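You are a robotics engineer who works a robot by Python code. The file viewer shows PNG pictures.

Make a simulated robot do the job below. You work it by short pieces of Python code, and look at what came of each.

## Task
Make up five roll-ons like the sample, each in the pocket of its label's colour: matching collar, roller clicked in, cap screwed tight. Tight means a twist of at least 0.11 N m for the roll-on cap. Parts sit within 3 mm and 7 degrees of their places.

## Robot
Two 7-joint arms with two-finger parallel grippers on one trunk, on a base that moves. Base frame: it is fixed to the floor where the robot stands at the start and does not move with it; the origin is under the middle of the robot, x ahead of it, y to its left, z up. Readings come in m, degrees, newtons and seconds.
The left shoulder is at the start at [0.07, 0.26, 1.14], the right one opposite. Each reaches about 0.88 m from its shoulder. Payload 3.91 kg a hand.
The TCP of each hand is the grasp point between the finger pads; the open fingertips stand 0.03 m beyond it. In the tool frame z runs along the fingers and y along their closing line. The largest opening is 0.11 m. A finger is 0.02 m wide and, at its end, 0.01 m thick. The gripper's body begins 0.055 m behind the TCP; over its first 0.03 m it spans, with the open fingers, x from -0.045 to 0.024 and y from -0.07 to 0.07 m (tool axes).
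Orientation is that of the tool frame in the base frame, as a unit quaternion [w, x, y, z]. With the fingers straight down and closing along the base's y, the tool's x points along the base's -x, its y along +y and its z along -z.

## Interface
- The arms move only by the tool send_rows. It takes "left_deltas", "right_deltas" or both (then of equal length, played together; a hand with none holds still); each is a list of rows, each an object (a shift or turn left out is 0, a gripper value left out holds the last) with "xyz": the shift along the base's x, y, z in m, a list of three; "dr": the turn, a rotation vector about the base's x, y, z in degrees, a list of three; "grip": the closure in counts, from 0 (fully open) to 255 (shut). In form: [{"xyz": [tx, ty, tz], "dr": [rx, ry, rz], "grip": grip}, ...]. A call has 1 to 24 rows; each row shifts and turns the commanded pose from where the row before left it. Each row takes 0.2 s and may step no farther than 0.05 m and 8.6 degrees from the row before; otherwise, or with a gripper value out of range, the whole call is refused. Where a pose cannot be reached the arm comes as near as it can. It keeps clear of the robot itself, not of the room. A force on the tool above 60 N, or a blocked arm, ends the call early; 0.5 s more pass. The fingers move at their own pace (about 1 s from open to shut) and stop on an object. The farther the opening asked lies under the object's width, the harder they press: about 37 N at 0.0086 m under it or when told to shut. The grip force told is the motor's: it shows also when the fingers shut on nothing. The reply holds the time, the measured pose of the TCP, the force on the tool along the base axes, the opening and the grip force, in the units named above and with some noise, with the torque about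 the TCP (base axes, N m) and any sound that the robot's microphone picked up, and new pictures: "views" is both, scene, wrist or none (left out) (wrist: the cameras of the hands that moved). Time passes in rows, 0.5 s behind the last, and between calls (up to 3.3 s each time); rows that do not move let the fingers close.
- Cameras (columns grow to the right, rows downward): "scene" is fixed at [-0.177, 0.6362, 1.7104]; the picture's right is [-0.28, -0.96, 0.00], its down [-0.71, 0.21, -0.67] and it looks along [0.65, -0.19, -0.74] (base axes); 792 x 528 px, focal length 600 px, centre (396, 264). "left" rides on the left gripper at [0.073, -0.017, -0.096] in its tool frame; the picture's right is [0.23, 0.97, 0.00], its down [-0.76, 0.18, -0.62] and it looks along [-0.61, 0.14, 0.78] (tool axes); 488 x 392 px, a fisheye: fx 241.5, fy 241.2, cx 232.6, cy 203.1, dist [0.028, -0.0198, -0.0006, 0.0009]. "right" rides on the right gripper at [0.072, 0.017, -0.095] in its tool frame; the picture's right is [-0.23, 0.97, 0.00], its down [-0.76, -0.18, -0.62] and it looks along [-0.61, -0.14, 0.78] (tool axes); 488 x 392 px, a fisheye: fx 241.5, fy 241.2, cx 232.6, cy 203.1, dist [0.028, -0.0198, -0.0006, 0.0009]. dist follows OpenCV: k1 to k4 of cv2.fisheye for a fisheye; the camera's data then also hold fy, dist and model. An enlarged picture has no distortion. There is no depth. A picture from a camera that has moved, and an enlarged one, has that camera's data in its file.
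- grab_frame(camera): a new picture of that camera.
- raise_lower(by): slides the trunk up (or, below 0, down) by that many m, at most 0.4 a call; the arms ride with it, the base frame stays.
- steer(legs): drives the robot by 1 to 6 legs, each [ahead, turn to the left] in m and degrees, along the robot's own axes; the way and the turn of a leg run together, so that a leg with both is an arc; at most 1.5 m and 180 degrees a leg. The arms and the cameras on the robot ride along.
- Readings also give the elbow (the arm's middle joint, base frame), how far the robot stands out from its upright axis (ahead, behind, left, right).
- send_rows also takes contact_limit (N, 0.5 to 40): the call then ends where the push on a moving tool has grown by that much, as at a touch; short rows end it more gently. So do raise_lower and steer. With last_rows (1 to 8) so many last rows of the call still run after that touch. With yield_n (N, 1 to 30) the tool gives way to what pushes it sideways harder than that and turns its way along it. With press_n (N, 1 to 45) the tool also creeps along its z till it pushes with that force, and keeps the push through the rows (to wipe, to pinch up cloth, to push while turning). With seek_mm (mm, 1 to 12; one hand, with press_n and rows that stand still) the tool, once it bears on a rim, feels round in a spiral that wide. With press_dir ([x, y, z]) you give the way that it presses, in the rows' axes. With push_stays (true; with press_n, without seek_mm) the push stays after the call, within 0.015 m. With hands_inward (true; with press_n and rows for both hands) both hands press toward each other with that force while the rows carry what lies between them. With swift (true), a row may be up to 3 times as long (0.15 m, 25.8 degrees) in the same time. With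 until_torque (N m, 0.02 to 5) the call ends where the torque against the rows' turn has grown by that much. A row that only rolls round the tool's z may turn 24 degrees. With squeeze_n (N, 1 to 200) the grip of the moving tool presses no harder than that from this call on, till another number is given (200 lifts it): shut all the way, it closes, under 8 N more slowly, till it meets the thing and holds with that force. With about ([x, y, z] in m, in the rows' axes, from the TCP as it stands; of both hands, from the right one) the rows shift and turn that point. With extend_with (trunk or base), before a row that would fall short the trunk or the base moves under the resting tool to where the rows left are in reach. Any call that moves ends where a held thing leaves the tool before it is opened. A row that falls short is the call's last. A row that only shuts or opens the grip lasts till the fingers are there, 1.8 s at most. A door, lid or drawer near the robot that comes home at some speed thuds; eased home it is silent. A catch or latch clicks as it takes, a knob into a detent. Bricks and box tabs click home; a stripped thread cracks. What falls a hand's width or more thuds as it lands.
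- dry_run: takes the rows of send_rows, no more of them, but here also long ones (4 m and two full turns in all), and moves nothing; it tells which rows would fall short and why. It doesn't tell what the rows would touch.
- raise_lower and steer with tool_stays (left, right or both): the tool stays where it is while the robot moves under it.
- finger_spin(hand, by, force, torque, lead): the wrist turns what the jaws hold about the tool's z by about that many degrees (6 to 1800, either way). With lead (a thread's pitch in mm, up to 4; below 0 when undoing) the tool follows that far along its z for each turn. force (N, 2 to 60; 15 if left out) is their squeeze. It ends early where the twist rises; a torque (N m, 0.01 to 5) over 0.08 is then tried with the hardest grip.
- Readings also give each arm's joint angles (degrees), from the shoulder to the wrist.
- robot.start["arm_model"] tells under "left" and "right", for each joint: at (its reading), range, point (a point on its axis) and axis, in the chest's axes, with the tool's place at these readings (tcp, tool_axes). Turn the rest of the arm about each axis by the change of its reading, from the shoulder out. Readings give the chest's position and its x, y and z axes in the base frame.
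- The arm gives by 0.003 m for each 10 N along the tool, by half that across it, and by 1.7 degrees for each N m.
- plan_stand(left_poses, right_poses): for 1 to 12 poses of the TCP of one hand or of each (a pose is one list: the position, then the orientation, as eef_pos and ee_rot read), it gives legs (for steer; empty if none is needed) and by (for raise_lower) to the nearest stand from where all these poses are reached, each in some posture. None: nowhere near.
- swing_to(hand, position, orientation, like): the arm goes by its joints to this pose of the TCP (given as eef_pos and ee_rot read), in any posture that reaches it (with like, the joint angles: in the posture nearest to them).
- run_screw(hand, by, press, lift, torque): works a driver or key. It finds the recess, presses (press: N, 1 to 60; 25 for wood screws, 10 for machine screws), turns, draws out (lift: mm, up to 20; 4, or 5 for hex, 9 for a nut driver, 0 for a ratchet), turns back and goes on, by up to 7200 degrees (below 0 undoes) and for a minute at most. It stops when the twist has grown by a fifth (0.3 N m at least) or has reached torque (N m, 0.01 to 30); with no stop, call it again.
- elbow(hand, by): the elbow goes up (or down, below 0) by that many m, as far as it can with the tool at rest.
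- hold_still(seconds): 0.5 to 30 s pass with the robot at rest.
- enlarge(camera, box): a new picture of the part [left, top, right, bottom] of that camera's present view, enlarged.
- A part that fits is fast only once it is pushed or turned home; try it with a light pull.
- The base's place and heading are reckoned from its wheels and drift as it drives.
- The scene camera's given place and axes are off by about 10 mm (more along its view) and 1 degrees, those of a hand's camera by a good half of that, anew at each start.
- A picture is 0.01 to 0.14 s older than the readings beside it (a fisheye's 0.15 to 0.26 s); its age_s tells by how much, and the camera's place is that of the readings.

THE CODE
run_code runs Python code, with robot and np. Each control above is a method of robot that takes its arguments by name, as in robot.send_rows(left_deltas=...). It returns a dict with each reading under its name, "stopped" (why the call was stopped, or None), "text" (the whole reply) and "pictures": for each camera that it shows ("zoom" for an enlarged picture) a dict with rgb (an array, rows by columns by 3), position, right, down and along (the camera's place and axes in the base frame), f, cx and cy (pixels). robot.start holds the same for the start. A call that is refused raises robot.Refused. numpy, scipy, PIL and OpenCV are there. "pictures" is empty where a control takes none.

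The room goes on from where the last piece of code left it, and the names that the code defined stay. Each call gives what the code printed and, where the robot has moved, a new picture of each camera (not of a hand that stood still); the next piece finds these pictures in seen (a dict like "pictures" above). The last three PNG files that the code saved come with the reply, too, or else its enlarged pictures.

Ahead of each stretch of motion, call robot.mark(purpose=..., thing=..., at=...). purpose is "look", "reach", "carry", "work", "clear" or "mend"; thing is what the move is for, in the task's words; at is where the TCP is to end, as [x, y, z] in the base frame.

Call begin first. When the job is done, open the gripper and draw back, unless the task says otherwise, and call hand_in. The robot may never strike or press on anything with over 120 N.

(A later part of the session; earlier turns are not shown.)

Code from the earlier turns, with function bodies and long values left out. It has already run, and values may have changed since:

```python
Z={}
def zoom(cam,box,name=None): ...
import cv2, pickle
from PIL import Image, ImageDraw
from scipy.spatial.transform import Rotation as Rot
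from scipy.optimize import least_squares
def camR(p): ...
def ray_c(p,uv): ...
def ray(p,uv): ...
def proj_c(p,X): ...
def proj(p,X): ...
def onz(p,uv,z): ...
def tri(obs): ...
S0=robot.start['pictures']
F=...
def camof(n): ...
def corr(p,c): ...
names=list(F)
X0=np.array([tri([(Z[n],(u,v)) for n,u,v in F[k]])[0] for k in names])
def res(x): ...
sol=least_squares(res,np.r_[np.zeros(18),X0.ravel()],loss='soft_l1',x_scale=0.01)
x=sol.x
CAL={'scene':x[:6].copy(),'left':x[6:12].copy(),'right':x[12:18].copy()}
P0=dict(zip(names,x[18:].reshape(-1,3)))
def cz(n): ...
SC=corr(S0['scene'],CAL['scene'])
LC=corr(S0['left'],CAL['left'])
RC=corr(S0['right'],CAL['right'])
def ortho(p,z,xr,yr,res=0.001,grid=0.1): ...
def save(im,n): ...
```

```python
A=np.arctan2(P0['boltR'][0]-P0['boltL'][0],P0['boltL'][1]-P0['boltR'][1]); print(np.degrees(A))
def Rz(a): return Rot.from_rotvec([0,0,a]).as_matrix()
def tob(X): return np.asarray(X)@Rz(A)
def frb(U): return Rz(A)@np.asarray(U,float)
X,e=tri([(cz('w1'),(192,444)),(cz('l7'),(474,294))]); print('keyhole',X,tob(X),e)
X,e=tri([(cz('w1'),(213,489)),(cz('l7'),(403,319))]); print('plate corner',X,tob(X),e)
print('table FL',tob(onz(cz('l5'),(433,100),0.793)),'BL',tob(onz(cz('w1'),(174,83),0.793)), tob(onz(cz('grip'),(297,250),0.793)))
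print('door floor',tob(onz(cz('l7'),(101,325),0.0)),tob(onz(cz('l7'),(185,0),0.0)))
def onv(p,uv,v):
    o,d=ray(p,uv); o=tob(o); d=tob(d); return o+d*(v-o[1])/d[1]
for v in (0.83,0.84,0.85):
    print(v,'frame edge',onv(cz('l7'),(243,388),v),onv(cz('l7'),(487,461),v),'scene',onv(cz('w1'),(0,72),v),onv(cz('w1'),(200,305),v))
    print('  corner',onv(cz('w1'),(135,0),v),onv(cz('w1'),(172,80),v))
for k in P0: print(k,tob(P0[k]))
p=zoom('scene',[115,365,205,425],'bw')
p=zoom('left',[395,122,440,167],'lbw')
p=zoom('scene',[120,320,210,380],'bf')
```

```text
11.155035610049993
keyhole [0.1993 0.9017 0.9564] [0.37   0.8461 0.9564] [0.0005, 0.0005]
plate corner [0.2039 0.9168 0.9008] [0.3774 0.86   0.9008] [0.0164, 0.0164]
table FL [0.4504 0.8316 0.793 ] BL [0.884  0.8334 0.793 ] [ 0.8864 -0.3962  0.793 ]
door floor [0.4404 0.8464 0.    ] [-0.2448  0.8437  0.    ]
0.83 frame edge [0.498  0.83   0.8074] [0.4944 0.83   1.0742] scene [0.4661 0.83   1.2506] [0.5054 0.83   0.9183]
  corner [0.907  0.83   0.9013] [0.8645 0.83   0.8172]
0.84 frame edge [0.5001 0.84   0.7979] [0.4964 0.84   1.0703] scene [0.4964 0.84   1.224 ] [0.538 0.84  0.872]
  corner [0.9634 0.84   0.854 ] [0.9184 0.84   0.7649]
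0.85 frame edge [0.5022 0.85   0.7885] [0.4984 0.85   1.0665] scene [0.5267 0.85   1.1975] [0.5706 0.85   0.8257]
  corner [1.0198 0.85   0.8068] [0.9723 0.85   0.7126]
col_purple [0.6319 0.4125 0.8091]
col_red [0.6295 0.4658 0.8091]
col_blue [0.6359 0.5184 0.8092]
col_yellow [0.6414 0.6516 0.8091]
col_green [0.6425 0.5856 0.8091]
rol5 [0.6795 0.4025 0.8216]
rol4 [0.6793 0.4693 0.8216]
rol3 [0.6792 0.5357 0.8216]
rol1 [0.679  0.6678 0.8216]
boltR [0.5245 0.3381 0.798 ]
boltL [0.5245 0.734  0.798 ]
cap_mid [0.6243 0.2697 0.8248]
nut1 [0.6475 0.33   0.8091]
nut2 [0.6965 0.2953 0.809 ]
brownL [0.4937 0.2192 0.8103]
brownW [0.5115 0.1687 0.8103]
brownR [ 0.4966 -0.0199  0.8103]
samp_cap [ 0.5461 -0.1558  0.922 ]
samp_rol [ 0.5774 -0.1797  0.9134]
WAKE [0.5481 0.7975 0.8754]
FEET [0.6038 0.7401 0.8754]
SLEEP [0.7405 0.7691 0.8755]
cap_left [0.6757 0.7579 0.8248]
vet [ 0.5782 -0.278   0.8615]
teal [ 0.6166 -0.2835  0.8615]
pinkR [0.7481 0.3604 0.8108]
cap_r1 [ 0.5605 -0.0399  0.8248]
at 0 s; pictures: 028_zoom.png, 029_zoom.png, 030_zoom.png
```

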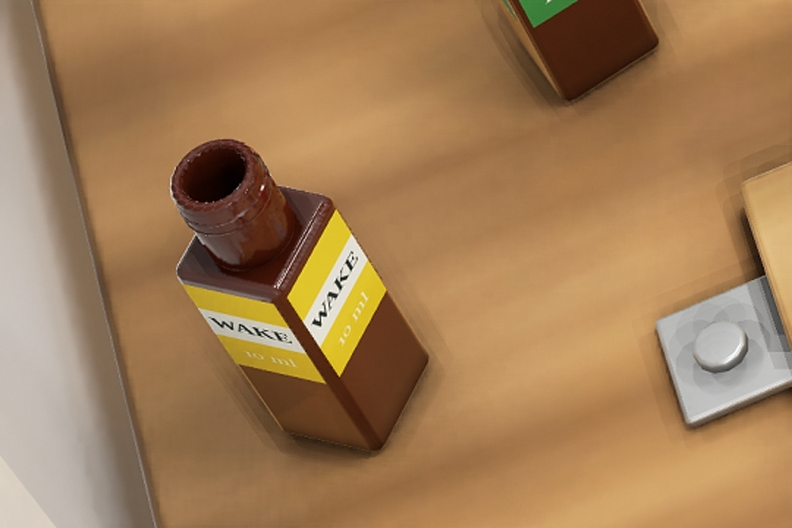

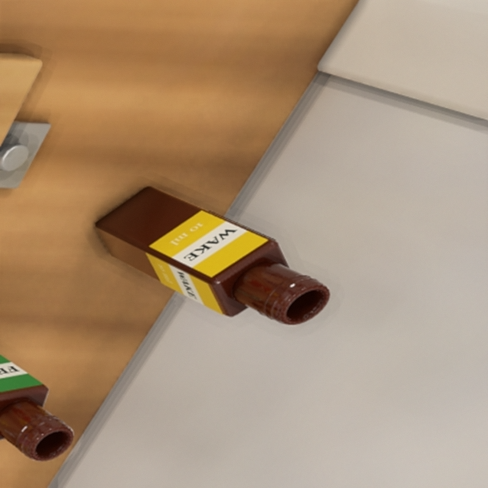

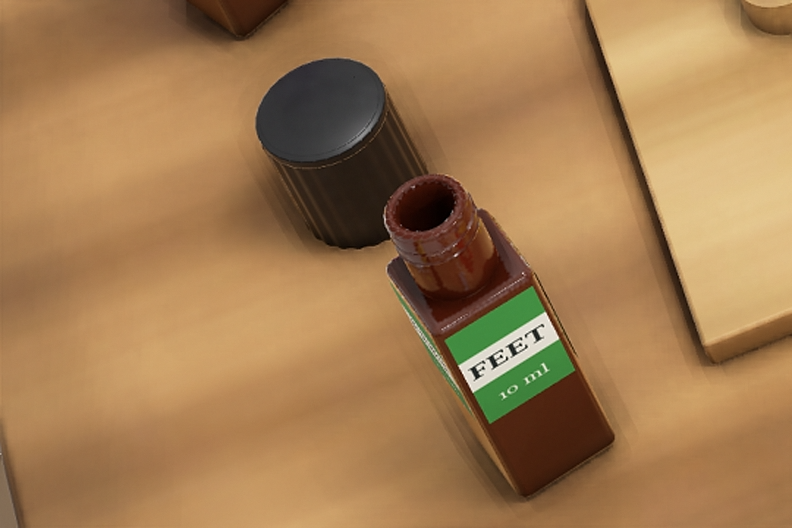

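```python
def circ(c,r,n=48,R=np.eye(3)):
    t=np.linspace(0,2*np.pi,n+1); return np.asarray(c)+np.stack([r*np.cos(t),r*np.sin(t),0*t],1)@R.T
def sq(c,s,yaw):
    q=np.array([[1,1,0],[-1,1,0],[-1,-1,0],[1,-1,0],[1,1,0]])*s/2
    return np.asarray(c)+q@Rz(yaw).T
def draw(p,lines,scale=1,crop=None,col=(0,255,0)):
    im=np.ascontiguousarray(p['rgb']).copy()
    if scale!=1: im=cv2.resize(im,None,fx=scale,fy=scale,interpolation=cv2.INTER_CUBIC)
    for L in lines:
        uv=(proj(p,np.asarray(L)))*scale-0.5
        cv2.polylines(im,[np.round(uv*16).astype(np.int32)],False,col,1,cv2.LINE_AA,4)
    if crop is not None:
        l,t,r,b=[int(c*scale) for c in crop]; im=im[t:b,l:r]
    return im
def bottle_lines(x,y,z0,yaw,s,hb,H,rn):
    a=sq([x,y,z0],s,yaw); b=sq([x,y,z0+hb],s,yaw)
    return [a,b]+[np.array([a[i],b[i]]) for i in range(4)]+[circ([x,y,z0+H],rn),circ([x,y,z0+hb],rn)]
# WAKE corners
pw=cz('bw'); pf=cz('bf'); pl=cz('lbw')
def rs(q):
    x,y,yw,x2,y2,yw2,z0,s,hb,H=q
    r=[]
    a=sq([x,y,z0],s,yw); b=sq([x,y,z0+hb],s,yw)
    def near(p,C,uv):
        d=proj(p,C[:4])-uv; return d[np.argmin(np.linalg.norm(d,axis=1))]
    for uv in [(284,433),(376,454),(431,357)]: r+=list(near(pw,a,uv))
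    for uv in [(174,272),(277,294),(333,196)]: r+=list(near(pw,b,uv))
    r+=list(proj(pw,[x,y,z0+H])-(213,173))
    for uv in [(94,224),(149,185)]: r+=list(near(pl,a,uv))
    for uv in [(277,241),(228,318)]: r+=list(near(pl,b,uv))
    r+=list(proj(pl,[x,y,z0+H])-(307,305))
    a=sq([x2,y2,z0],s,yw2); b=sq([x2,y2,z0+hb],s,yw2)
    for uv in [(525,498),(617,440)]: r+=list(near(pf,a,uv))
    for uv in [(386,265),(441,332),(533,275),(484,207)]: r+=list(near(pf,b,uv))
    r+=list(proj(pf,[x2,y2,z0+H])-(426,204))
    return np.array(r)
s=least_squares(rs,[*P0['WAKE'][:2],-0.6,*P0['FEET'][:2],0.0,0.793,0.022,0.06,0.082],x_scale=0.01)
print(s.x,np.degrees(s.x[[2,5]]-A),s.fun.round(1))
x,y,yw,x2,y2,yw2,z0,sd,hb,H=s.x
L=bottle_lines(x,y,z0,yw,sd,hb,H,0.008)+bottle_lines(x2,y2,z0,yw2,sd,hb,H,0.008)+[circ(P0['cap_left'],0.012),circ([*P0['cap_left'][:2],z0],0.012)]
save(np.hstack([draw(pw,L)[:,100:500],draw(pf,L)[:,220:660]]),'o1.png')
p=zoom('scene',[105,278,195,338],'bs')
p=zoom('scene',[560,100,650,160],'bc')
save(np.hstack([Z['bs']['rgb'],Z['bc']['rgb']]),'o2.png')
p=zoom('right',[385,200,425,240],'rbr')
p=zoom('left',[175,200,215,240],'lbr')
save(np.hstack([Z['rbr']['rgb'],Z['lbr']['rgb']]),'o3.png')
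```

```text
[ 0.3841  0.8889 -0.5043  0.4497  0.8427  0.4497  0.7915  0.0199  0.0606  0.083 ] [-40.0498  14.6111] [-3.7 -2.7  2.3 -1.5 -2.4  0.6  0.8 -0.5  0.3  0.3 -1.6  0.9  0.5 -2.2 -0.2 -4.1 -0.7 -2.9 -1.6 -1.7  1.7 -2.8 -2.4 -1.2  0.3  1.9 -0.3  0.9  1.1
  0.3 -2.8  1.2  1.6 -2.1 -1.  -0.9  1.2 -1.2]
at 0 s; pictures: o1.png, o2.png, o3.png
```

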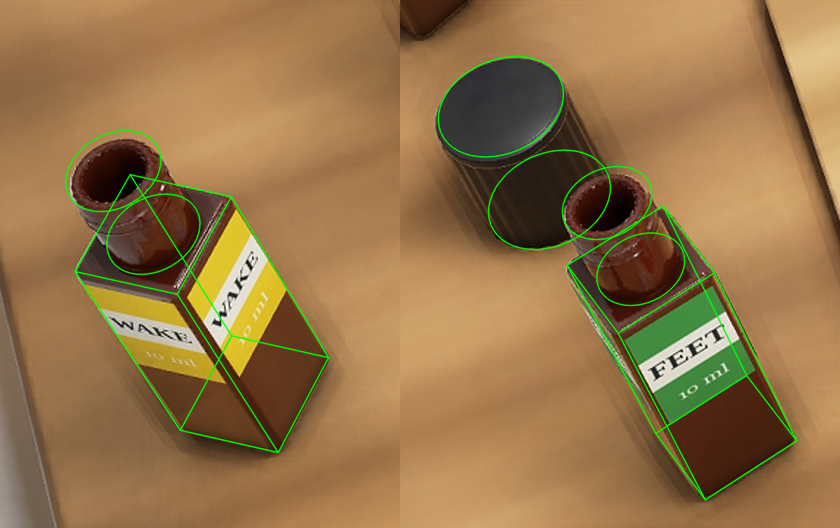

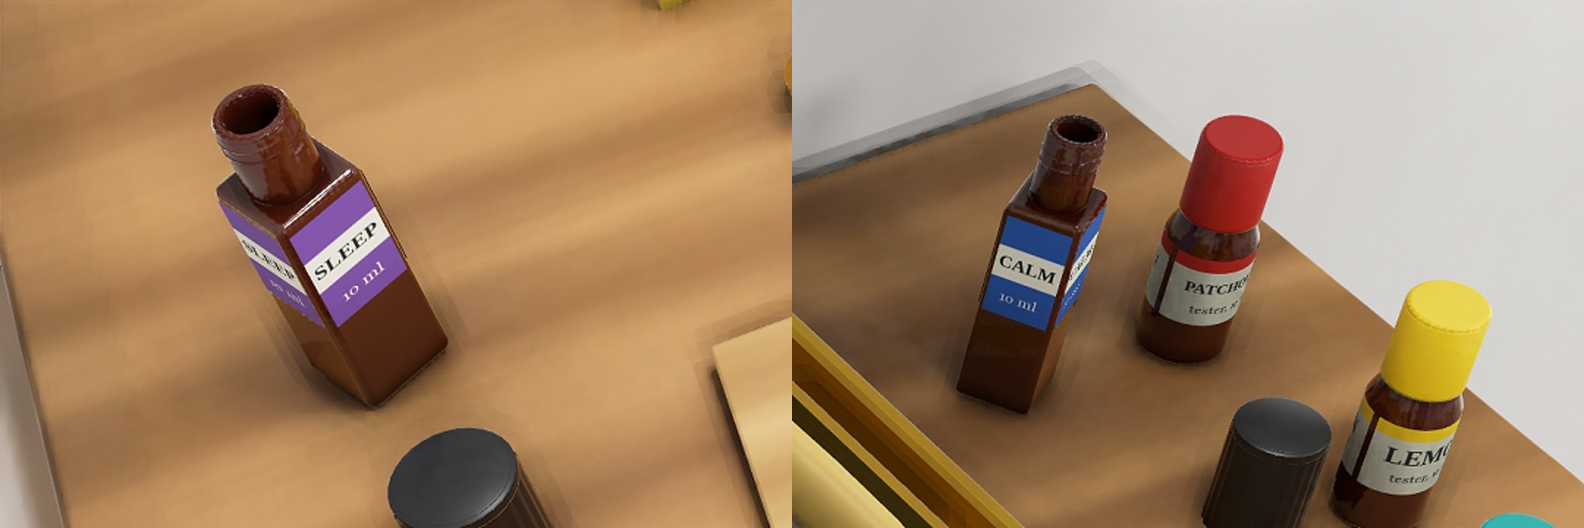

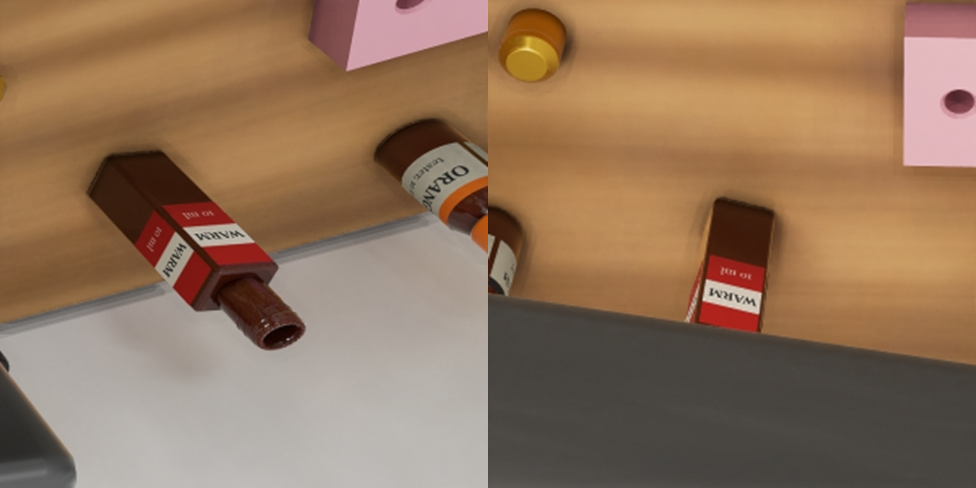

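```python
ZT=0.792
def near(p,C,uv):
    d=proj(p,C[:4])-uv; return d[np.argmin(np.linalg.norm(d,axis=1))]
def fit_bottle(obs,init,z0=None,hb=0.0603,H=0.082,sd=0.0199):
    def rs(q):
        x,y,yw=q[:3]; z=q[3] if z0 is None else z0; r=[]
        for p,kind,uv in obs:
            if kind=='b': r+=list(near(p,sq([x,y,z],sd,yw),uv))
            elif kind=='t': r+=list(near(p,sq([x,y,z+hb],sd,yw),uv))
            else: r+=list(proj(p,[x,y,z+H])-uv)
        return np.array(r)
    best=None
    for dy in (0,0.4,-0.4,0.78):
        i=list(init); i[2]+=dy
        s=least_squares(rs,i+([ZT] if z0 is None else []),x_scale=0.01)
        if best is None or s.cost<best.cost: best=s
    return best.x,best.fun
B={'WAKE':np.array([x,y,yw]),'FEET':np.array([x2,y2,yw2])}
p=cz('bs'); q,f=fit_bottle([(p,'b',(371,410)),(p,'b',(450,346)),(p,'t',(214,189)),(p,'t',(279,229)),(p,'t',(362,170)),(p,'m',(249,110))],[0.578,0.898,0.6],ZT); B['SLEEP']=q; print(q,f.round(1))
p=cz('bc'); q,f=fit_bottle([(p,'b',(164,392)),(p,'b',(234,415)),(p,'t',(212,211)),(p,'t',(286,229)),(p,'t',(316,192)),(p,'m',(286,129))],[0.83,-0.125,0.6],ZT); B['CALM']=q; print(q,f.round(1))
p=cz('rbr'); p2=cz('lbr'); q,f=fit_bottle([(p,'b',(86,193)),(p,'b',(106,154)),(p,'b',(164,149)),(p,'t',(194,310)),(p,'t',(220,273)),(p,'t',(280,265)),(p,'m',(281,336)),(p2,'b',(228,196)),(p2,'b',(287,206))],[0.745,0.44,0.0],ZT); B['WARM']=q; print(q,f.round(1))
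for k,q in B.items(): print(k,tob([q[0],q[1],0]),(np.degrees(q[2]-A)+45)%90-45)
# pockets
def fit_pocket(p,top,bot,init):
    def rs(q):
        x,y,zt,s=q; r=[]
        for uv in top: r+=list(near(p,sq([x,y,zt],s,A),uv))
        for uv in bot: r+=list(near(p,sq([x,y,0.804],s,A),uv))
        return np.array(r)
    s=least_squares(rs,list(init)+[0.825,0.034],x_scale=0.01); return s.x,s.fun.round(1)
for n,top,bot,i in [('f',[(153,247),(275,199),(314,292),(191,346)],[(206,386),(327,334)],(0.39,0.775)),('f',[(405,145),(523,98),(566,191),(446,240)],[(458,281),(574,233)],(0.40,0.70)),
  ('g',[(17,316),(131,272),(175,362),(60,408)],[(70,448),(181,402)],(0.415,0.63)),('g',[(249,224),(359,180),(406,268),(296,311)],[(302,352),(409,307)],(0.43,0.56)),('g',[(473,133),(578,91),(628,175),(523,216)],[(526,259),(629,215)],(0.44,0.49))]:
    q,f=fit_pocket(cz(n),top,bot,i); print(q,tob(q[:3]),f)
print(tri([(cz('g'),(638,94)),(cz('l4'),(53,204))]), tri([(cz('b'),(580,267)),(cz('l4'),(82,304))]),tri([(cz('b'),(451,58)),(cz('l4'),(78,465))]))
print(tri([(cz('g'),(473,133)),(cz('l4'),(182,211))]),tri([(cz('g'),(578,91)),(cz('l4'),(105,209))]),tri([(cz('g'),(628,175)),(cz('l4'),(108,128))]))
print('cap r2',tob(onz(cz('bc'),(490,426),0.8245)), 'lemon',tob(onz(cz('bc'),(658,305),0.8615)),'patch',tob(onz(cz('bc'),(452,139),0.8615)))
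```

```text
[0.5782 0.8972 0.6704] [ 1.2 -1.8 -1.8 -1.   0.5 -2.  -0.1  4.4 -2.8 -0.7  2.9  1.2]
[ 0.8284 -0.1238  0.7513] [-1.2 -1.7 -1.4 -1.   4.1 -3.2  2.4  2.4 -3.   0.8 -0.8  2.7]
[ 0.7481  0.4416 -0.0709] [ 2.6  1.6  0.1  1.4 -1.6  0.1 -0.  -1.2 -4.7 -4.1 -3.5 -2.6 -2.2 -4.5  4.3  1.7  3.4  4.4]
WAKE [0.5489 0.7978 0.    ] -40.04983758660758
FEET [0.6043 0.7398 0.    ] 14.611081372842357
SLEEP [0.7408 0.7684 0.    ] 27.253652502659918
CALM [ 0.7888 -0.2817  0.    ] 31.889874622684545
WARM [0.8194 0.2886 0.    ] -15.216718939602778
[0.3875 0.7702 0.8258 0.0342] [0.5291 0.6807 0.8258] [ 1.2 -0.5  0.2 -1.5 -1.5  2.8 -1.6 -0.1  0.9 -1.   0.8  0.3]
[0.401  0.6995 0.826  0.0345] [0.5288 0.6087 0.826 ] [ 0.7 -0.2 -0.4 -0.6 -1.7  0.5 -0.5  0.8  0.6  0.2  1.3 -0.8]
[0.4155 0.6287 0.8253 0.0345] [0.5293 0.5364 0.8253] [ 0.4  0.7 -1.6 -0.7 -0.2 -0.6  1.1  0.6 -0.3  0.4  0.6 -0.5]
[0.4293 0.5577 0.8249 0.0346] [0.529  0.4641 0.8249] [ 0.5 -0.2 -1.7  0.1  0.3 -1.2  0.9  1.3 -0.3  0.1  0.3 -0.1]
[0.4432 0.4864 0.8253 0.0345] [0.5289 0.3915 0.8253] [ 0.5 -0.3 -1.3 -0.2  0.7 -1.   1.1  1.4 -0.6 -0.4 -0.5  0.4]
(array([0.4765, 0.45  , 0.799 ]), [0.0004, 0.0004]) (array([0.5242, 0.4752, 0.7983]), [0.0003, 0.0003]) (array([0.6215, 0.4945, 0.8001]), [0.001, 0.001])
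(array([0.4571, 0.5072, 0.8254]), [0.0005, 0.0005]) (array([0.4647, 0.4725, 0.8239]), [0.0005, 0.0005]) (array([0.4305, 0.466 , 0.8235]), [0.0, 0.0])
cap r2 [ 0.7111 -0.3022  0.8245] lemon [ 0.6983 -0.3334  0.8615] patch [ 0.7788 -0.3338  0.8615]
at 0 s; pictures: none, as the robot has not moved
```

```python
def q2R(q): return Rot.from_quat([q[1],q[2],q[3],q[0]]).as_matrix()
def R2q(R):
    q=Rot.from_matrix(R).as_quat(); return [float(q[3]),float(q[0]),float(q[1]),float(q[2])]
def box(x0,x1,y0,y1,z0,z1):
    a=np.array([[x0,y0,z0],[x1,y0,z0],[x1,y1,z0],[x0,y1,z0],[x0,y0,z0]]); b=a.copy(); b[:,2]=z1
    return [a,b]+[np.array([a[i],b[i]]) for i in range(4)]
def dens(L,n=8):
    L=np.asarray(L); return np.vstack([np.linspace(L[i],L[i+1],n) for i in range(len(L)-1)])
def grip_lines(pos,R,op):
    h=op/2
    L=box(-.01,.01,h,h+.01,-0.03,.03)+box(-.01,.01,-h-.01,-h,-0.03,.03)+box(-.045,.024,-.07,.07,-.085,-.055)+[circ([0,0,-.135],.045),circ([0,0,-.19],.05)]
    return [dens(l)@R.T+pos for l in L]
st=robot.start
LR=grip_lines(np.array(st['right_eef_pos']),q2R(st['right_ee_rot']),0.11)
LL=grip_lines(np.array(st['left_eef_pos']),q2R(st['left_ee_rot']),0.11)
save(draw(cz('grip'),LR,2,(440,0,792,528)),'o1.png')
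save(np.hstack([draw(LC,LL[:18],2,(0,100,488,392)),draw(RC,LR[:18],2,(0,100,488,392))]),'o2.png')
save(draw(cz('c'),LL,1),'o3.png')
```

```text
at 0 s; pictures: o1.png, o2.png, o3.png
```

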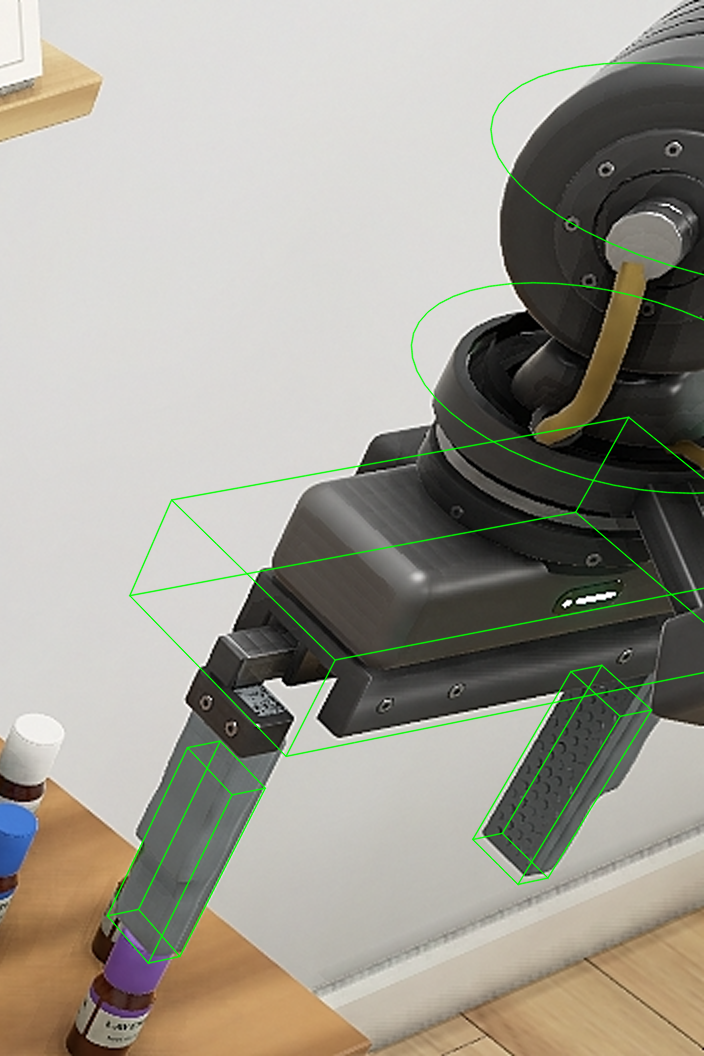

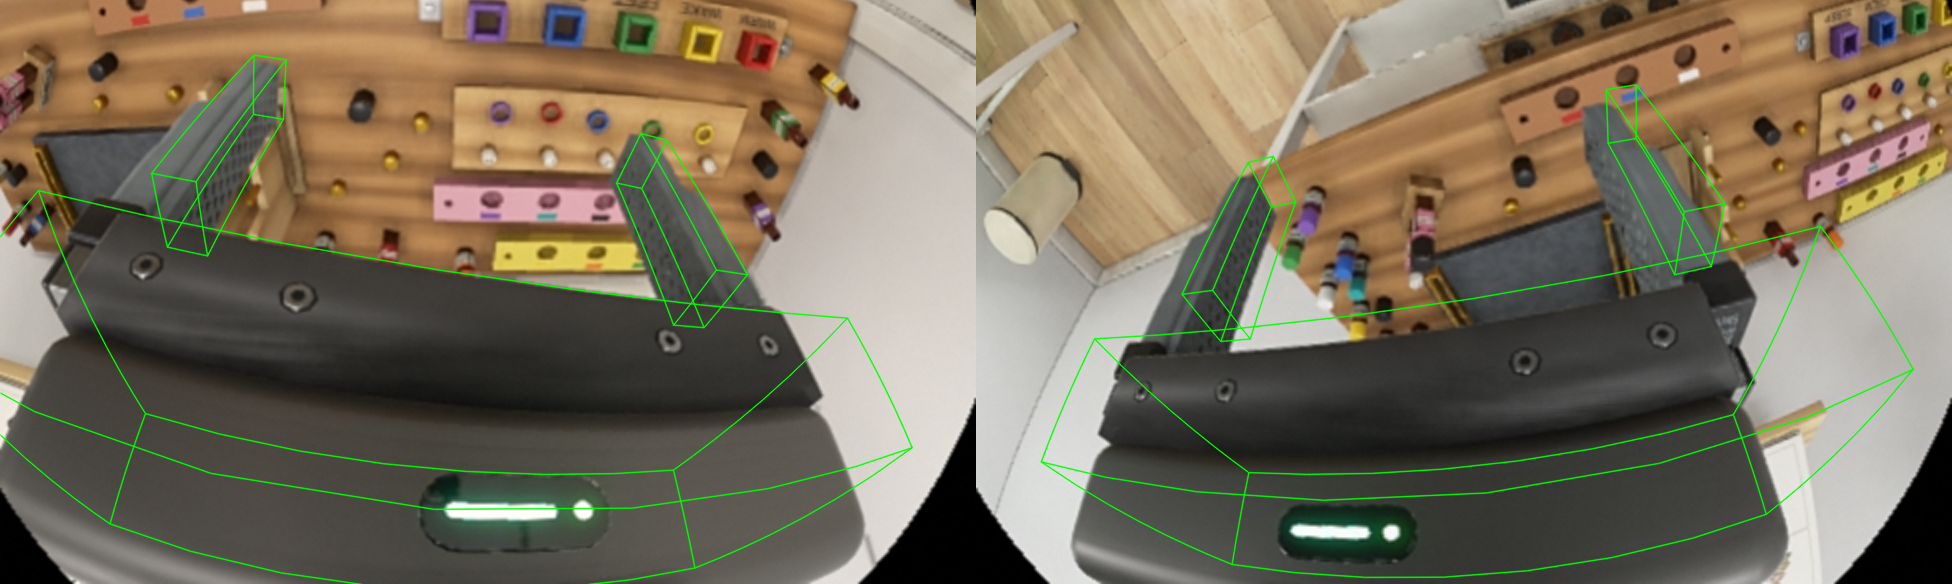

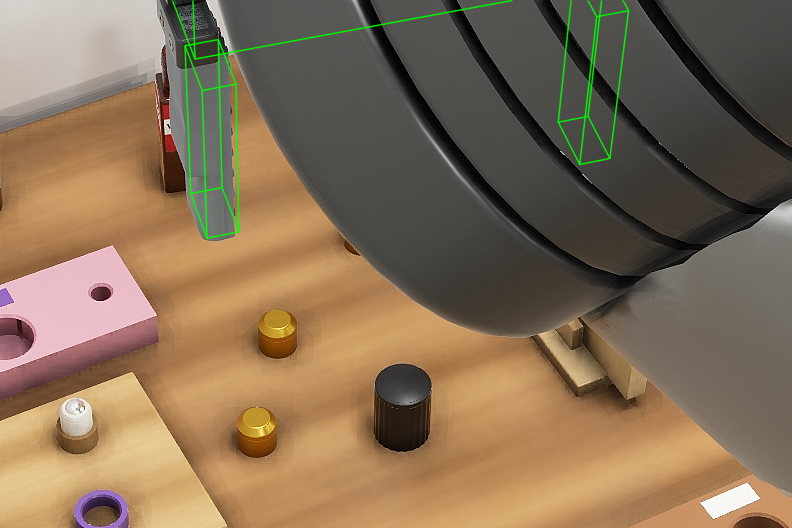

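```python
def tile(ims,ncol):
    h=max(i.shape[0] for i in ims); w=max(i.shape[1] for i in ims)
    rows=(len(ims)+ncol-1)//ncol; o=np.zeros((rows*h,ncol*w,3),np.uint8)
    for k,i in enumerate(ims): o[(k//ncol)*h:(k//ncol)*h+i.shape[0],(k%ncol)*w:(k%ncol)*w+i.shape[1]]=i
    return o
def gam(im,g=0.55): return (255*(im/255.)**g).astype(np.uint8)
for n,b in [('lt1',[95,115,165,185]),('lt2',[285,150,355,220]),('ls1',[50,190,170,290]),('ls2',[315,235,415,315])]: zoom('left',b,n)
for n,b in [('rt1',[105,170,175,240]),('rt2',[280,140,350,210]),('rs1',[55,260,145,330]),('rs2',[255,230,375,310])]: zoom('right',b,n)
save(tile([gam(Z[n]['rgb']) for n in ('lt1','lt2','ls1','ls2')],2),'o1.png')
save(tile([gam(Z[n]['rgb']) for n in ('rt1','rt2','rs1','rs2')],2),'o2.png')
zoom('scene',[660,115,792,203],'sg')
save(gam(Z['sg']['rgb']),'o3.png')
```

```text
at 0 s; pictures: o1.png, o2.png, o3.png
```

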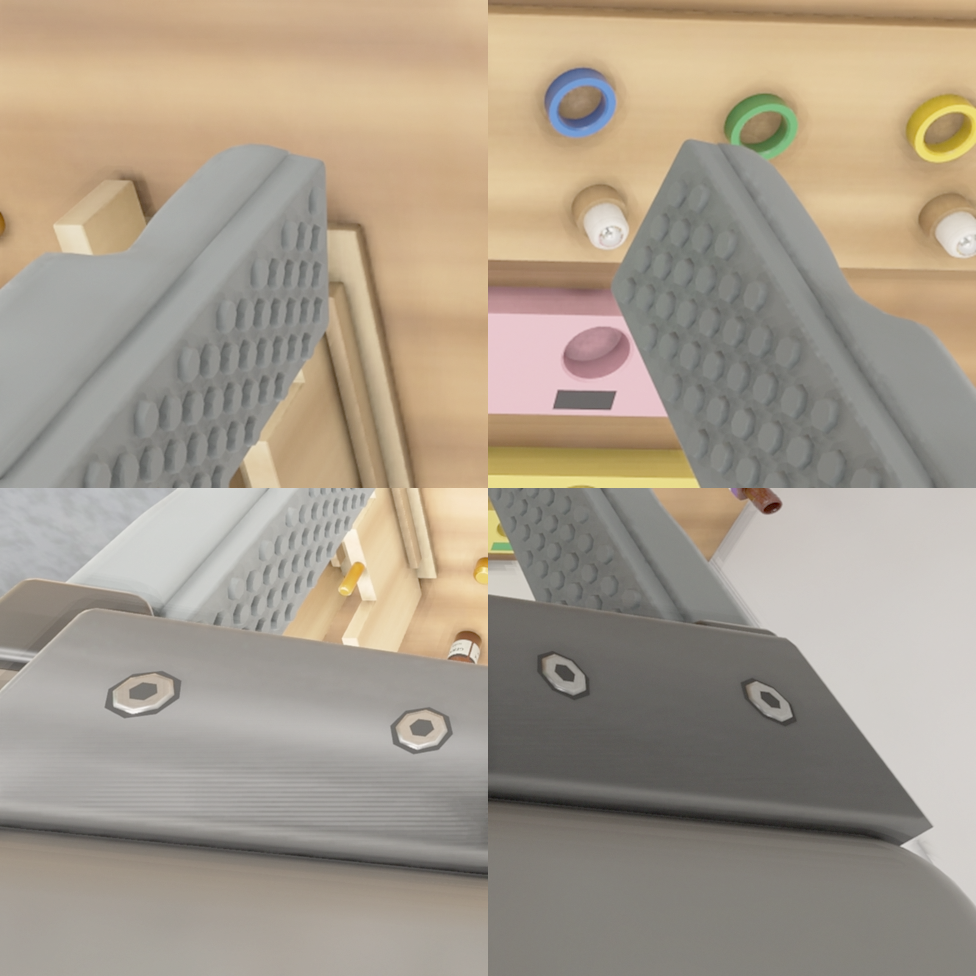

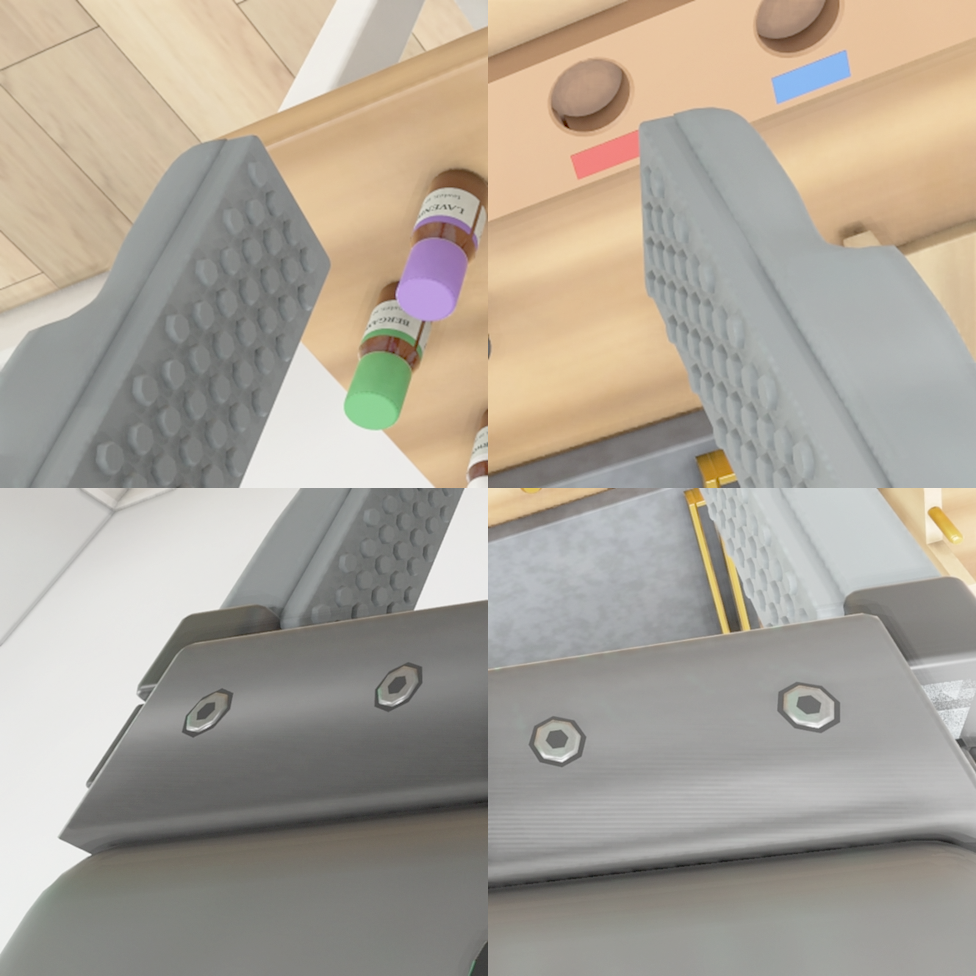

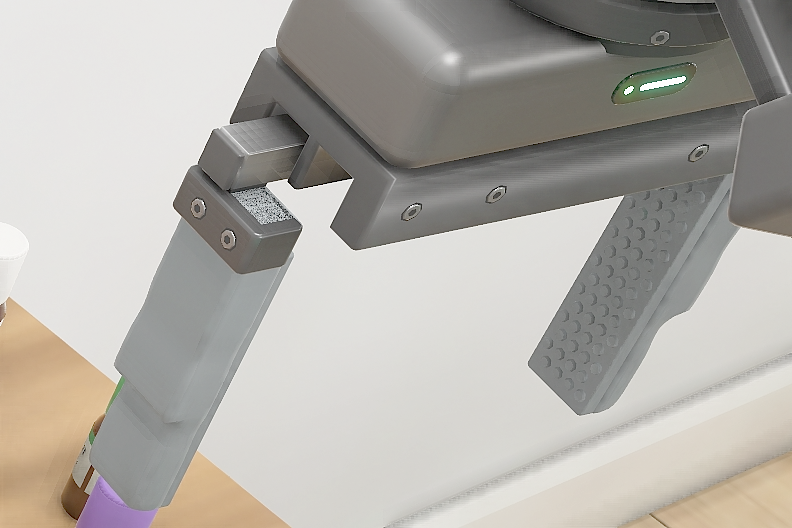

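```python
GF=[('left','lt1','tn',-1,325,162),('left','lt1','tf',-1,328,328),('left','lt2','tn',1,201,140),('left','lt2','tf',1,123,286),
('left','ls1','a',-1,143,204),('left','ls1','b',-1,421,240),('left','ls1','c',-1,88,122),('left','ls2','b',1,77,186),('left','ls2','a',1,282,213),('left','ls2','c',1,303,152),
('right','rt1','tn',-1,259,136),('right','rt1','tf',-1,331,264),('right','rt2','tn',1,151,124),('right','rt2','tf',1,157,291),
('right','rs1','a',-1,207,224),('right','rs1','b',-1,398,197),('right','rs1','c',-1,183,158),('right','rs2','b',1,69,252),('right','rs2','a',1,321,218),('right','rs2','c',1,387,127),
('right','sg','a',1,412,212),('right','sg','b',1,497,194),('right','sg','b',-1,699,153),('right','sg','tn',-1,580,414),('right','sg','tf',-1,527,364),('right','sg','c',1,352,249)]
HP={h:(np.array(st[h+'_eef_pos']),q2R(st[h+'_ee_rot'])) for h in ('left','right')}
def gpt(g,kind,sg):
    a,b,zs,xs,w,yt,zt,yc,zc=g
    return np.array({'a':(xs,sg*a,zs),'b':(xs,sg*b,zs),'tn':(w,sg*yt,zt),'tf':(-w,sg*yt,zt),'c':(xs-0.0005,sg*yc,zc)}[kind])
g0=np.array([0.045,0.028,-0.063,0.024,0.009,0.0553,0.03,0.055,-0.055])
gs=np.array([1,1,1,0.0007,0.002,0.0005,0.0007,1,0.001])
def res2(x):
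    r=list(res(x[9:])); g=x[:9]
    C={'scene':x[9:15],'left':x[15:21],'right':x[21:27]}
    for h,n,kind,sg,u,v in GF:
        P=HP[h][0]+HP[h][1]@gpt(g,kind,sg)
        r+=list((proj(corr(Z[n],C[camof(n)]),P)-(u,v))/(1.5 if kind in 'ab' and n!='sg' else 3))
    return np.r_[r,(g-g0)/gs]
sol2=least_squares(res2,np.r_[g0,sol.x],loss='soft_l1',x_scale=0.01)
x=sol2.x; print(sol2.cost); G=x[:9]; print(G)
CAL={'scene':x[9:15].copy(),'left':x[15:21].copy(),'right':x[21:27].copy()}; print(CAL)
P1=dict(zip(names,x[27:].reshape(-1,3)))
for k in names: print(k,P1[k],(P1[k]-P0[k]))
for h,n,kind,sg,u,v in GF: print(h,n,kind,sg,(proj(cz(n),HP[h][0]+HP[h][1]@gpt(G,kind,sg))-(u,v)).round(1))
J=sol2.jac; cov=np.linalg.inv(J.T@J); print(np.sqrt(np.diag(cov))[:33])
```

```text
31.31543992986201
[ 0.0459  0.0252 -0.0634  0.0237  0.0097  0.0556  0.03    0.0548 -0.0549]
{'scene': array([-0.0022,  0.0022,  0.0137, -0.0263, -0.0026, -0.0006]), 'left': array([ 0.    ,  0.0048, -0.0015, -0.0001,  0.0149,  0.0138]), 'right': array([ 0.0065, -0.009 , -0.0117, -0.0043,  0.0132,  0.0024])}
col_purple [0.5359 0.529  0.8156] [-0.0042  0.0021  0.0065]
col_red [0.5236 0.5805 0.8156] [-0.0038  0.0017  0.0065]
col_blue [0.5201 0.633  0.8157] [-0.0035  0.0013  0.0065]
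col_yellow [0.5007 0.7639 0.8156] [-0.0025  0.0006  0.0065]
col_green [0.5141 0.6997 0.8156] [-0.003   0.0009  0.0065]
rol5 [0.584  0.5283 0.8282] [-0.0048  0.002   0.0066]
rol4 [0.5715 0.5933 0.8282] [-0.0042  0.0014  0.0066]
rol3 [0.5591 0.6581 0.8282] [-0.0037  0.001   0.0066]
rol1 [0.5343 0.7868 0.8282] [-0.0027  0.0003  0.0066]
boltR [0.445  0.4363 0.8049] [-0.0042  0.0032  0.007 ]
boltL [0.3709 0.822  0.805 ] [-0.0017  0.0004  0.007 ]
cap_mid [0.5547 0.3887 0.8317] [-0.0057  0.0034  0.0069]
nut1 [0.5662 0.4518 0.8158] [-0.0052  0.0028  0.0068]
nut2 [0.6203 0.4274 0.8158] [-0.0059  0.003   0.0068]
brownL [0.4371 0.3151 0.8172] [-0.0049  0.0045  0.0069]
brownW [0.4638 0.2696 0.8172] [-0.0054  0.0051  0.0069]
brownR [0.4845 0.0844 0.8172] [-0.0066  0.0079  0.0069]
samp_cap [ 0.5579 -0.0384  0.927 ] [-0.008   0.0088  0.005 ]
samp_rol [ 0.5928 -0.0556  0.9184] [-0.0085  0.009   0.005 ]
WAKE [0.3817 0.8879 0.8827] [-0.0017 -0.0005  0.0072]
FEET [0.4468 0.8425 0.8826] [-0.0024 -0.0004  0.0072]
SLEEP [0.5748 0.897  0.8827] [-0.0029 -0.0008  0.0072]
cap_left [0.5141 0.8743 0.8317] [-0.0022 -0.0001  0.0069]
vet [ 0.6123 -0.1505  0.8665] [-0.0087  0.0104  0.005 ]
teal [ 0.6506 -0.1485  0.8665] [-0.0092  0.0103  0.005 ]
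pinkR [0.6585 0.5005 0.8175] [-0.0057  0.0022  0.0067]
cap_r1 [0.55   0.077  0.8317] [-0.0076  0.0077  0.0069]
left lt1 tn -1 [ 0.9 -0.1]
left lt1 tf -1 [ 1.8 -1. ]
left lt2 tn 1 [-1.1  0.3]
left lt2 tf 1 [0.1 2.4]
left ls1 a -1 [-0.1 -0.4]
left ls1 b -1 [0.1 0.3]
left ls1 c -1 [-0.4 -2.6]
left ls2 b 1 [-0.4  0.2]
left ls2 a 1 [0.  0.2]
left ls2 c 1 [1.  0.3]
right rt1 tn -1 [-3.2 -0.1]
right rt1 tf -1 [0.9 1.5]
right rt2 tn 1 [-0.1  0.5]
right rt2 tf 1 [ 0.3 -7.9]
right rs1 a -1 [ 0.3 -0.2]
right rs1 b -1 [0.  0.8]
right rs1 c -1 [-0.1  1.5]
right rs2 b 1 [ 0.4 -0.1]
right rs2 a 1 [-0.1 -0.4]
right rs2 c 1 [-1.  -0.6]
right sg a 1 [-0.6 -0. ]
right sg b 1 [-0.8  0.6]
right sg b -1 [0.1 0. ]
right sg tn -1 [-0.9 -0. ]
right sg tf -1 [-0.6 -2. ]
right sg c 1 [4.8 0.8]
[0.0004 0.0002 0.0007 0.0004 0.0002 0.0004 0.0006 0.0005 0.0007 0.0027 0.003  0.0018 0.0036 0.0025 0.0013 0.0002 0.0006 0.0009 0.004  0.0018 0.0013
 0.0002 0.0007 0.001  0.0037 0.0015 0.0013 0.002  0.0011 0.0022 0.002  0.0012 0.0022]
at 0 s; pictures: none, as the robot has not moved
```

```python
SC=corr(S0['scene'],CAL['scene']); LC=corr(S0['left'],CAL['left']); RC=corr(S0['right'],CAL['right'])
A=np.arctan2(P1['boltR'][0]-P1['boltL'][0],P1['boltL'][1]-P1['boltR'][1]); print(np.degrees(A))
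pw=cz('bw'); pf=cz('bf'); pl=cz('lbw')
s=least_squares(rs,[*P1['WAKE'][:2],-0.5,*P1['FEET'][:2],0.45,0.8,0.02,0.06,0.082],x_scale=0.01); print(s.x)
ZT=0.7995
BO={'WAKE':[('bw','b',(284,433)),('bw','b',(376,454)),('bw','b',(431,357)),('bw','t',(174,272)),('bw','t',(277,294)),('bw','t',(333,196)),('bw','m',(213,173))],
'FEET':[('bf','b',(525,498)),('bf','b',(617,440)),('bf','t',(386,265)),('bf','t',(441,332)),('bf','t',(533,275)),('bf','m',(426,204))],
'SLEEP':[('bs','b',(371,410)),('bs','b',(450,346)),('bs','t',(214,189)),('bs','t',(279,229)),('bs','t',(362,170)),('bs','m',(249,110))],
'CALM':[('bc','b',(164,392)),('bc','b',(234,415)),('bc','t',(212,211)),('bc','t',(286,229)),('bc','t',(316,192)),('bc','m',(286,129))],
'WARM':[('rbr','b',(86,193)),('rbr','b',(106,154)),('rbr','b',(164,149)),('rbr','t',(194,310)),('rbr','t',(220,273)),('rbr','t',(280,265)),('rbr','m',(281,336)),('lbr','b',(228,196)),('lbr','b',(287,206))]}
for k in BO:
    q,f=fit_bottle([(cz(n),kd,uv) for n,kd,uv in BO[k]],list(B[k]),ZT); B[k]=q
    print(k,q,tob([q[0],q[1],0]),(np.degrees(q[2]-A)+45)%90-45,np.abs(f).max())
X,e=tri([(cz('w1'),(192,444)),(cz('l7'),(474,294))]); print('keyhole',X,tob(X),e)
print('table FL',tob(onz(cz('l5'),(433,100),ZT)),'BL',tob(onz(cz('w1'),(174,83),ZT)), 'BR',tob(onz(cz('grip'),(297,250),ZT)))
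print('door floor',tob(onz(cz('l7'),(101,325),0.0)),tob(onz(cz('l7'),(185,0),0.0)))
for k in P1: print(k,tob(P1[k]))
zoom('right',[360,270,440,370],'rsh'); zoom('left',[0,250,60,330],'lsh'); zoom('scene',[580,0,700,80],'ssh')
save(np.hstack([Z['rsh']['rgb'],Z['lsh']['rgb']]),'o1.png'); save(Z['ssh']['rgb'],'o2.png')
```

```text
10.877960836770933
[ 0.3824  0.8887 -0.5087  0.4472  0.8425  0.4401  0.7994  0.0197  0.06    0.0823]
WAKE [0.382  0.8885 1.0602] [0.5428 0.8004 0.    ] -40.13063158259175 4.083400750648252
FEET [0.4471 0.8425 0.4441] [0.5981 0.743  0.    ] 14.565912069236546 4.1910648407172175
SLEEP [0.5752 0.8966 0.6609] [0.7341 0.772  0.    ] 26.987066079785492 4.546760142593257
CALM [ 0.8149 -0.1121  0.7404] [ 0.7791 -0.2638  0.    ] 31.541584913065122 3.899264894025009
WARM [ 0.7401  0.4436 -0.0744] [0.8105 0.2959 0.    ] -15.140791154850483 4.373739404738444
keyhole [0.1991 0.9009 0.9636] [0.3655 0.8471 0.9636] [0.0002, 0.0002]
table FL [0.446  0.8363 0.7995] BL [0.878  0.8379 0.7995] BR [ 0.8767 -0.377   0.7995]
door floor [0.436  0.8587 0.    ] [-0.2522  0.8555  0.    ]
col_purple [0.6261 0.4184 0.8156]
col_red [0.6238 0.4712 0.8156]
col_blue [0.6302 0.5235 0.8157]
col_yellow [0.6359 0.6557 0.8156]
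col_green [0.6369 0.5901 0.8156]
rol5 [0.6732 0.4086 0.8282]
rol4 [0.6732 0.4748 0.8282]
rol3 [0.6732 0.5407 0.8282]
rol1 [0.6732 0.6719 0.8282]
boltR [0.5194 0.3445 0.8049]
boltL [0.5194 0.7373 0.805 ]
cap_mid [0.6181 0.2771 0.8317]
nut1 [0.6413 0.3368 0.8158]
nut2 [0.6898 0.3027 0.8158]
brownL [0.4887 0.2269 0.8172]
brownW [0.5063 0.1772 0.8172]
brownR [ 0.4917 -0.0085  0.8172]
samp_cap [ 0.5407 -0.143   0.927 ]
samp_rol [ 0.5717 -0.1664  0.9184]
WAKE [0.5424 0.7999 0.8827]
FEET [0.5978 0.7431 0.8826]
SLEEP [0.7338 0.7724 0.8827]
cap_left [0.6698 0.7616 0.8317]
vet [ 0.5729 -0.2634  0.8665]
teal [ 0.6109 -0.2686  0.8665]
pinkR [0.7411 0.3672 0.8175]
cap_r1 [ 0.5547 -0.0282  0.8317]
at 0 s; pictures: o1.png, o2.png
```

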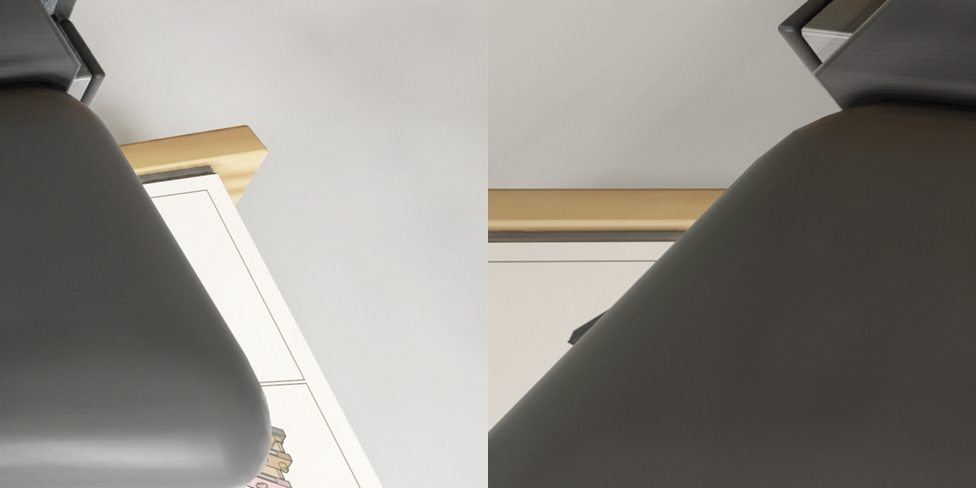

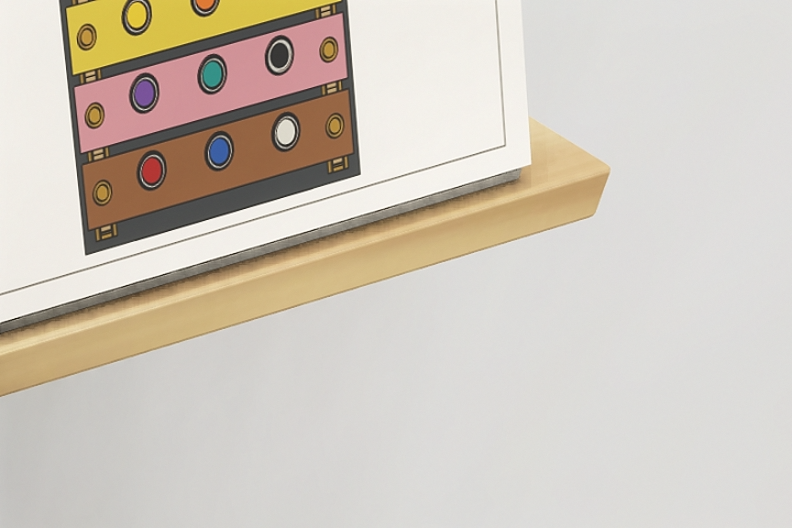

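```python
# ledge: front-top edge line along v at (u,z)
def rs3(q):
    u,z,v1,v2,v3,v4,th=q
    return np.r_[proj(cz('ssh'),frb([u,v1,z]))-(610,169),proj(cz('ssh'),frb([u,v1,z-th]))-(595,216),proj(cz('rsh'),frb([u,v2,z]))-(268,150),proj(cz('rsh'),frb([u,v2,z-th]))-(248,125),proj(cz('lsh'),frb([u,v3,z-th]))-(100,189)]
s=least_squares(rs3,[0.83,1.1,-0.3,0.3,0,0,0.015],x_scale=0.01); print(s.x,s.fun.round(1))
AM=st['arm_model']
def fk(h,qd):
    m=AM[h]; R=np.eye(3); t=np.zeros(3); pts=[]; axs=[]
    for i in range(7):
        p=R@np.array(m['point'][i])+t; a=R@np.array(m['axis'][i]); a/=np.linalg.norm(a); pts.append(p); axs.append(a)
        Ri=Rot.from_rotvec(a*np.radians(qd[i]-m['at'][i])).as_matrix()
        R=Ri@R; t=Ri@(t-p)+p
    T=np.array(m['tool_axes']).T
    return R@np.array(m['tcp'])+t,R@T,np.array(pts),np.array(axs)
def ik(h,pos,R,q0,iters=60,pref=None):
    q=np.array(q0,float); lim=np.array(AM[h]['range'])
    for it in range(iters):
        p,Rc,pts,axs=fk(h,q)
        e=np.r_[pos-p,0.3*Rot.from_matrix(R@Rc.T).as_rotvec()]
        if np.linalg.norm(e)<2e-4: break
        J=np.vstack([np.cross(axs,p-pts).T,0.3*axs.T])
        for rep in range(3):
            dq=np.degrees(J.T@np.linalg.solve(J@J.T+1e-4*np.eye(6),e))
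            bad=((q<=lim[:,0]+1)&(dq<0))|((q>=lim[:,1]-1)&(dq>0))
            if not bad.any(): break
            J[:,bad]=0
        dq*=min(1,15/np.abs(dq).max()); q=np.clip(q+dq,lim[:,0]+1,lim[:,1]-1)
    return q,np.linalg.norm(e),pts
def Rtool(yaw,tilt=0.0):
    # yaw: direction (deg, base) in which the camera looks; tilt: fingers lean that way
    return Rz(np.radians(yaw))@Rot.from_rotvec([0,-np.radians(tilt),0]).as_matrix()@np.diag([-1.,1,-1])
print(Rtool(0,30))
AD=np.degrees(A)
tasksL=[('WAKE',(.543,.800,.86),50,30),('pWAKE',(.523,.613,.87),0,30),('FEET',(.598,.743,.86),14.6,10),('pFEET',(.523,.541,.87),0,10),('SLEEP',(.734,.772,.86),27,20),('pSLEEP',(.523,.397,.87),0,20),
('WARM',(.81,.296,.86),-15,20),('pWARM',(.523,.685,.87),0,20),('colY',(.636,.656,.84),0,0),('pWAKE',(.523,.613,.90),0,0),('colP',(.626,.418,.84),0,0),('rol1',(.673,.672,.85),0,0),('rol5',(.673,.409,.85),0,0),('pSLEEP',(.523,.397,.92),0,0),('pWARM',(.523,.685,.92),0,0),('capL',(.67,.762,.85),30,0),('capM',(.618,.277,.85),0,0),('capR1',(.555,-.028,.85),-20,0)]
tasksR=[('CALM',(.779,-.264,.86),31.5,25),('pCALM',(.523,.469,.90),0,25),('capR2',(.703,-.285,.85),0,0),('pCALM',(.523,.469,.92),40,0),('pSLEEP',(.523,.397,.92),40,0),('pFEET',(.523,.541,.92),40,0),('capR1',(.555,-.028,.85),0,0)]
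def evalbase(ub,vb,hd,zc,verbose=True):
    out=[]
    for h,tasks in (('left',tasksL),('right',tasksR)):
        for n,U,yw,tl in tasks:
            Rb=Rz(np.radians(hd)); pos=Rb.T@(np.array(U)-[ub,vb,zc]); R=Rtool(yw-hd,tl)
            q=np.array(AM[h]['at']); p0,R0,_,_=fk(h,q); rv=Rot.from_matrix(R@R0.T).as_rotvec()
            for s_ in np.linspace(0.125,1,8):
                q,e,pts=ik(h,p0+(pos-p0)*s_,Rot.from_rotvec(rv*s_).as_matrix()@R0,q)
            el=Rb@pts[3]+[ub,vb,zc]
            if verbose: print(h,n,'err %.4f'%e,q.round(0),'elbow',el.round(3))
evalbase(0.13,0.2,0,1.14)
```

```text
[ 0.6776  1.1354 -0.2924  0.1806 -0.0252 -0.1575  0.0139] [ 0.9  0.5 -0.9 -0.5  0.1  0.2 -0.1  0.  -0.  -0.3]
[[-0.866  0.     0.5  ]
 [ 0.     1.     0.   ]
 [-0.5    0.    -0.866]]
left WAKE err 0.0009 [-65.  97.  53. 117. -73. -33. 171.] elbow [0.272 0.832 1.153]
left pWAKE err 0.0002 [-43. 110.  18. 142. -44. -36. 142.] elbow [0.316 0.812 1.22 ]
left FEET err 0.0000 [-46. 121.  16. 104. -45.   5. 141.] elbow [0.366 0.781 1.257]
left pFEET err 0.0000 [-52. 137.  27. 138. -46. -15. 168.] elbow [0.442 0.709 1.292]
left SLEEP err 0.0000 [-63. 133.  24.  79. -37.   8. 151.] elbow [0.451 0.728 1.235]
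left pSLEEP err 0.0735 [-62. 146.  34. 143. -35. -33. 171.] elbow [0.497 0.657 1.271]
left WARM err 0.1615 [-65. 146.  50. 106. -35.  -4. 144.] elbow [0.505 0.652 1.26 ]
left pWARM err 0.0000 [-26. 104.   7. 129. -52. -15. 131.] elbow [0.269 0.826 1.213]
left colY err 0.0000 [-60. 137.  23.  98. -43.  16. 138.] elbow [0.459 0.711 1.259]
left pWAKE err 0.0000 [-42. 129.  21. 128. -51.   7. 152.] elbow [0.386 0.746 1.307]
left colP err 0.0559 [-65. 146.  47. 117. -50.   5. 167.] elbow [0.505 0.653 1.259]
left rol1 err 0.0000 [-62. 140.  23.  88. -43.  22. 135.] elbow [0.474 0.696 1.256]
left rol5 err 0.0733 [-65. 146.  48. 111. -50.   9. 163.] elbow [0.505 0.652 1.26 ]
left pSLEEP err 0.0634 [-65. 146.  62. 125. -65.  14. 171.] elbow [0.504 0.649 1.266]
left pWARM err 0.0000 [-32. 123.  13. 120. -57.  13. 137.] elbow [0.335 0.775 1.303]
left capL err 0.0000 [-63. 134.  22.  76. -46.  28. 150.] elbow [0.455 0.724 1.236]
left capM err 0.1463 [-65. 146.  54. 121. -46.   6. 171.] elbow [0.505 0.651 1.262]
left capR1 err 0.3762 [-65. 146.  71. 128. -42.  12. 171.] elbow [0.504 0.649 1.266]
right CALM err 0.2750 [ 105.   30. -140.  133.  -83.  -59. -171.] elbow [ 0.532 -0.232  1.204]
right pCALM err 0.1111 [  92.  -22.  -90.   88.  -83.  -22. -164.] elbow [0.539 0.11  1.152]
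right capR2 err 0.2096 [ 117.   31. -146.  118.  -60.  -12. -171.] elbow [ 0.507 -0.243  1.269]
right pCALM err 0.1341 [ 124.  -22. -111.   95.  -40.   23. -171.] elbow [0.475 0.106 1.341]
right pSLEEP err 0.0921 [ 127.  -22. -115.   99.  -39.   24. -171.] elbow [0.465 0.105 1.356]
right pFEET err 0.1820 [ 121.  -22. -108.   92.  -40.   22. -171.] elbow [0.484 0.107 1.328]
right capR1 err 0.0223 [ 121.   16. -146.  128.  -39.   -2. -171.] elbow [ 0.53  -0.15   1.305]
at 0 s; pictures: none, as the robot has not moved
```

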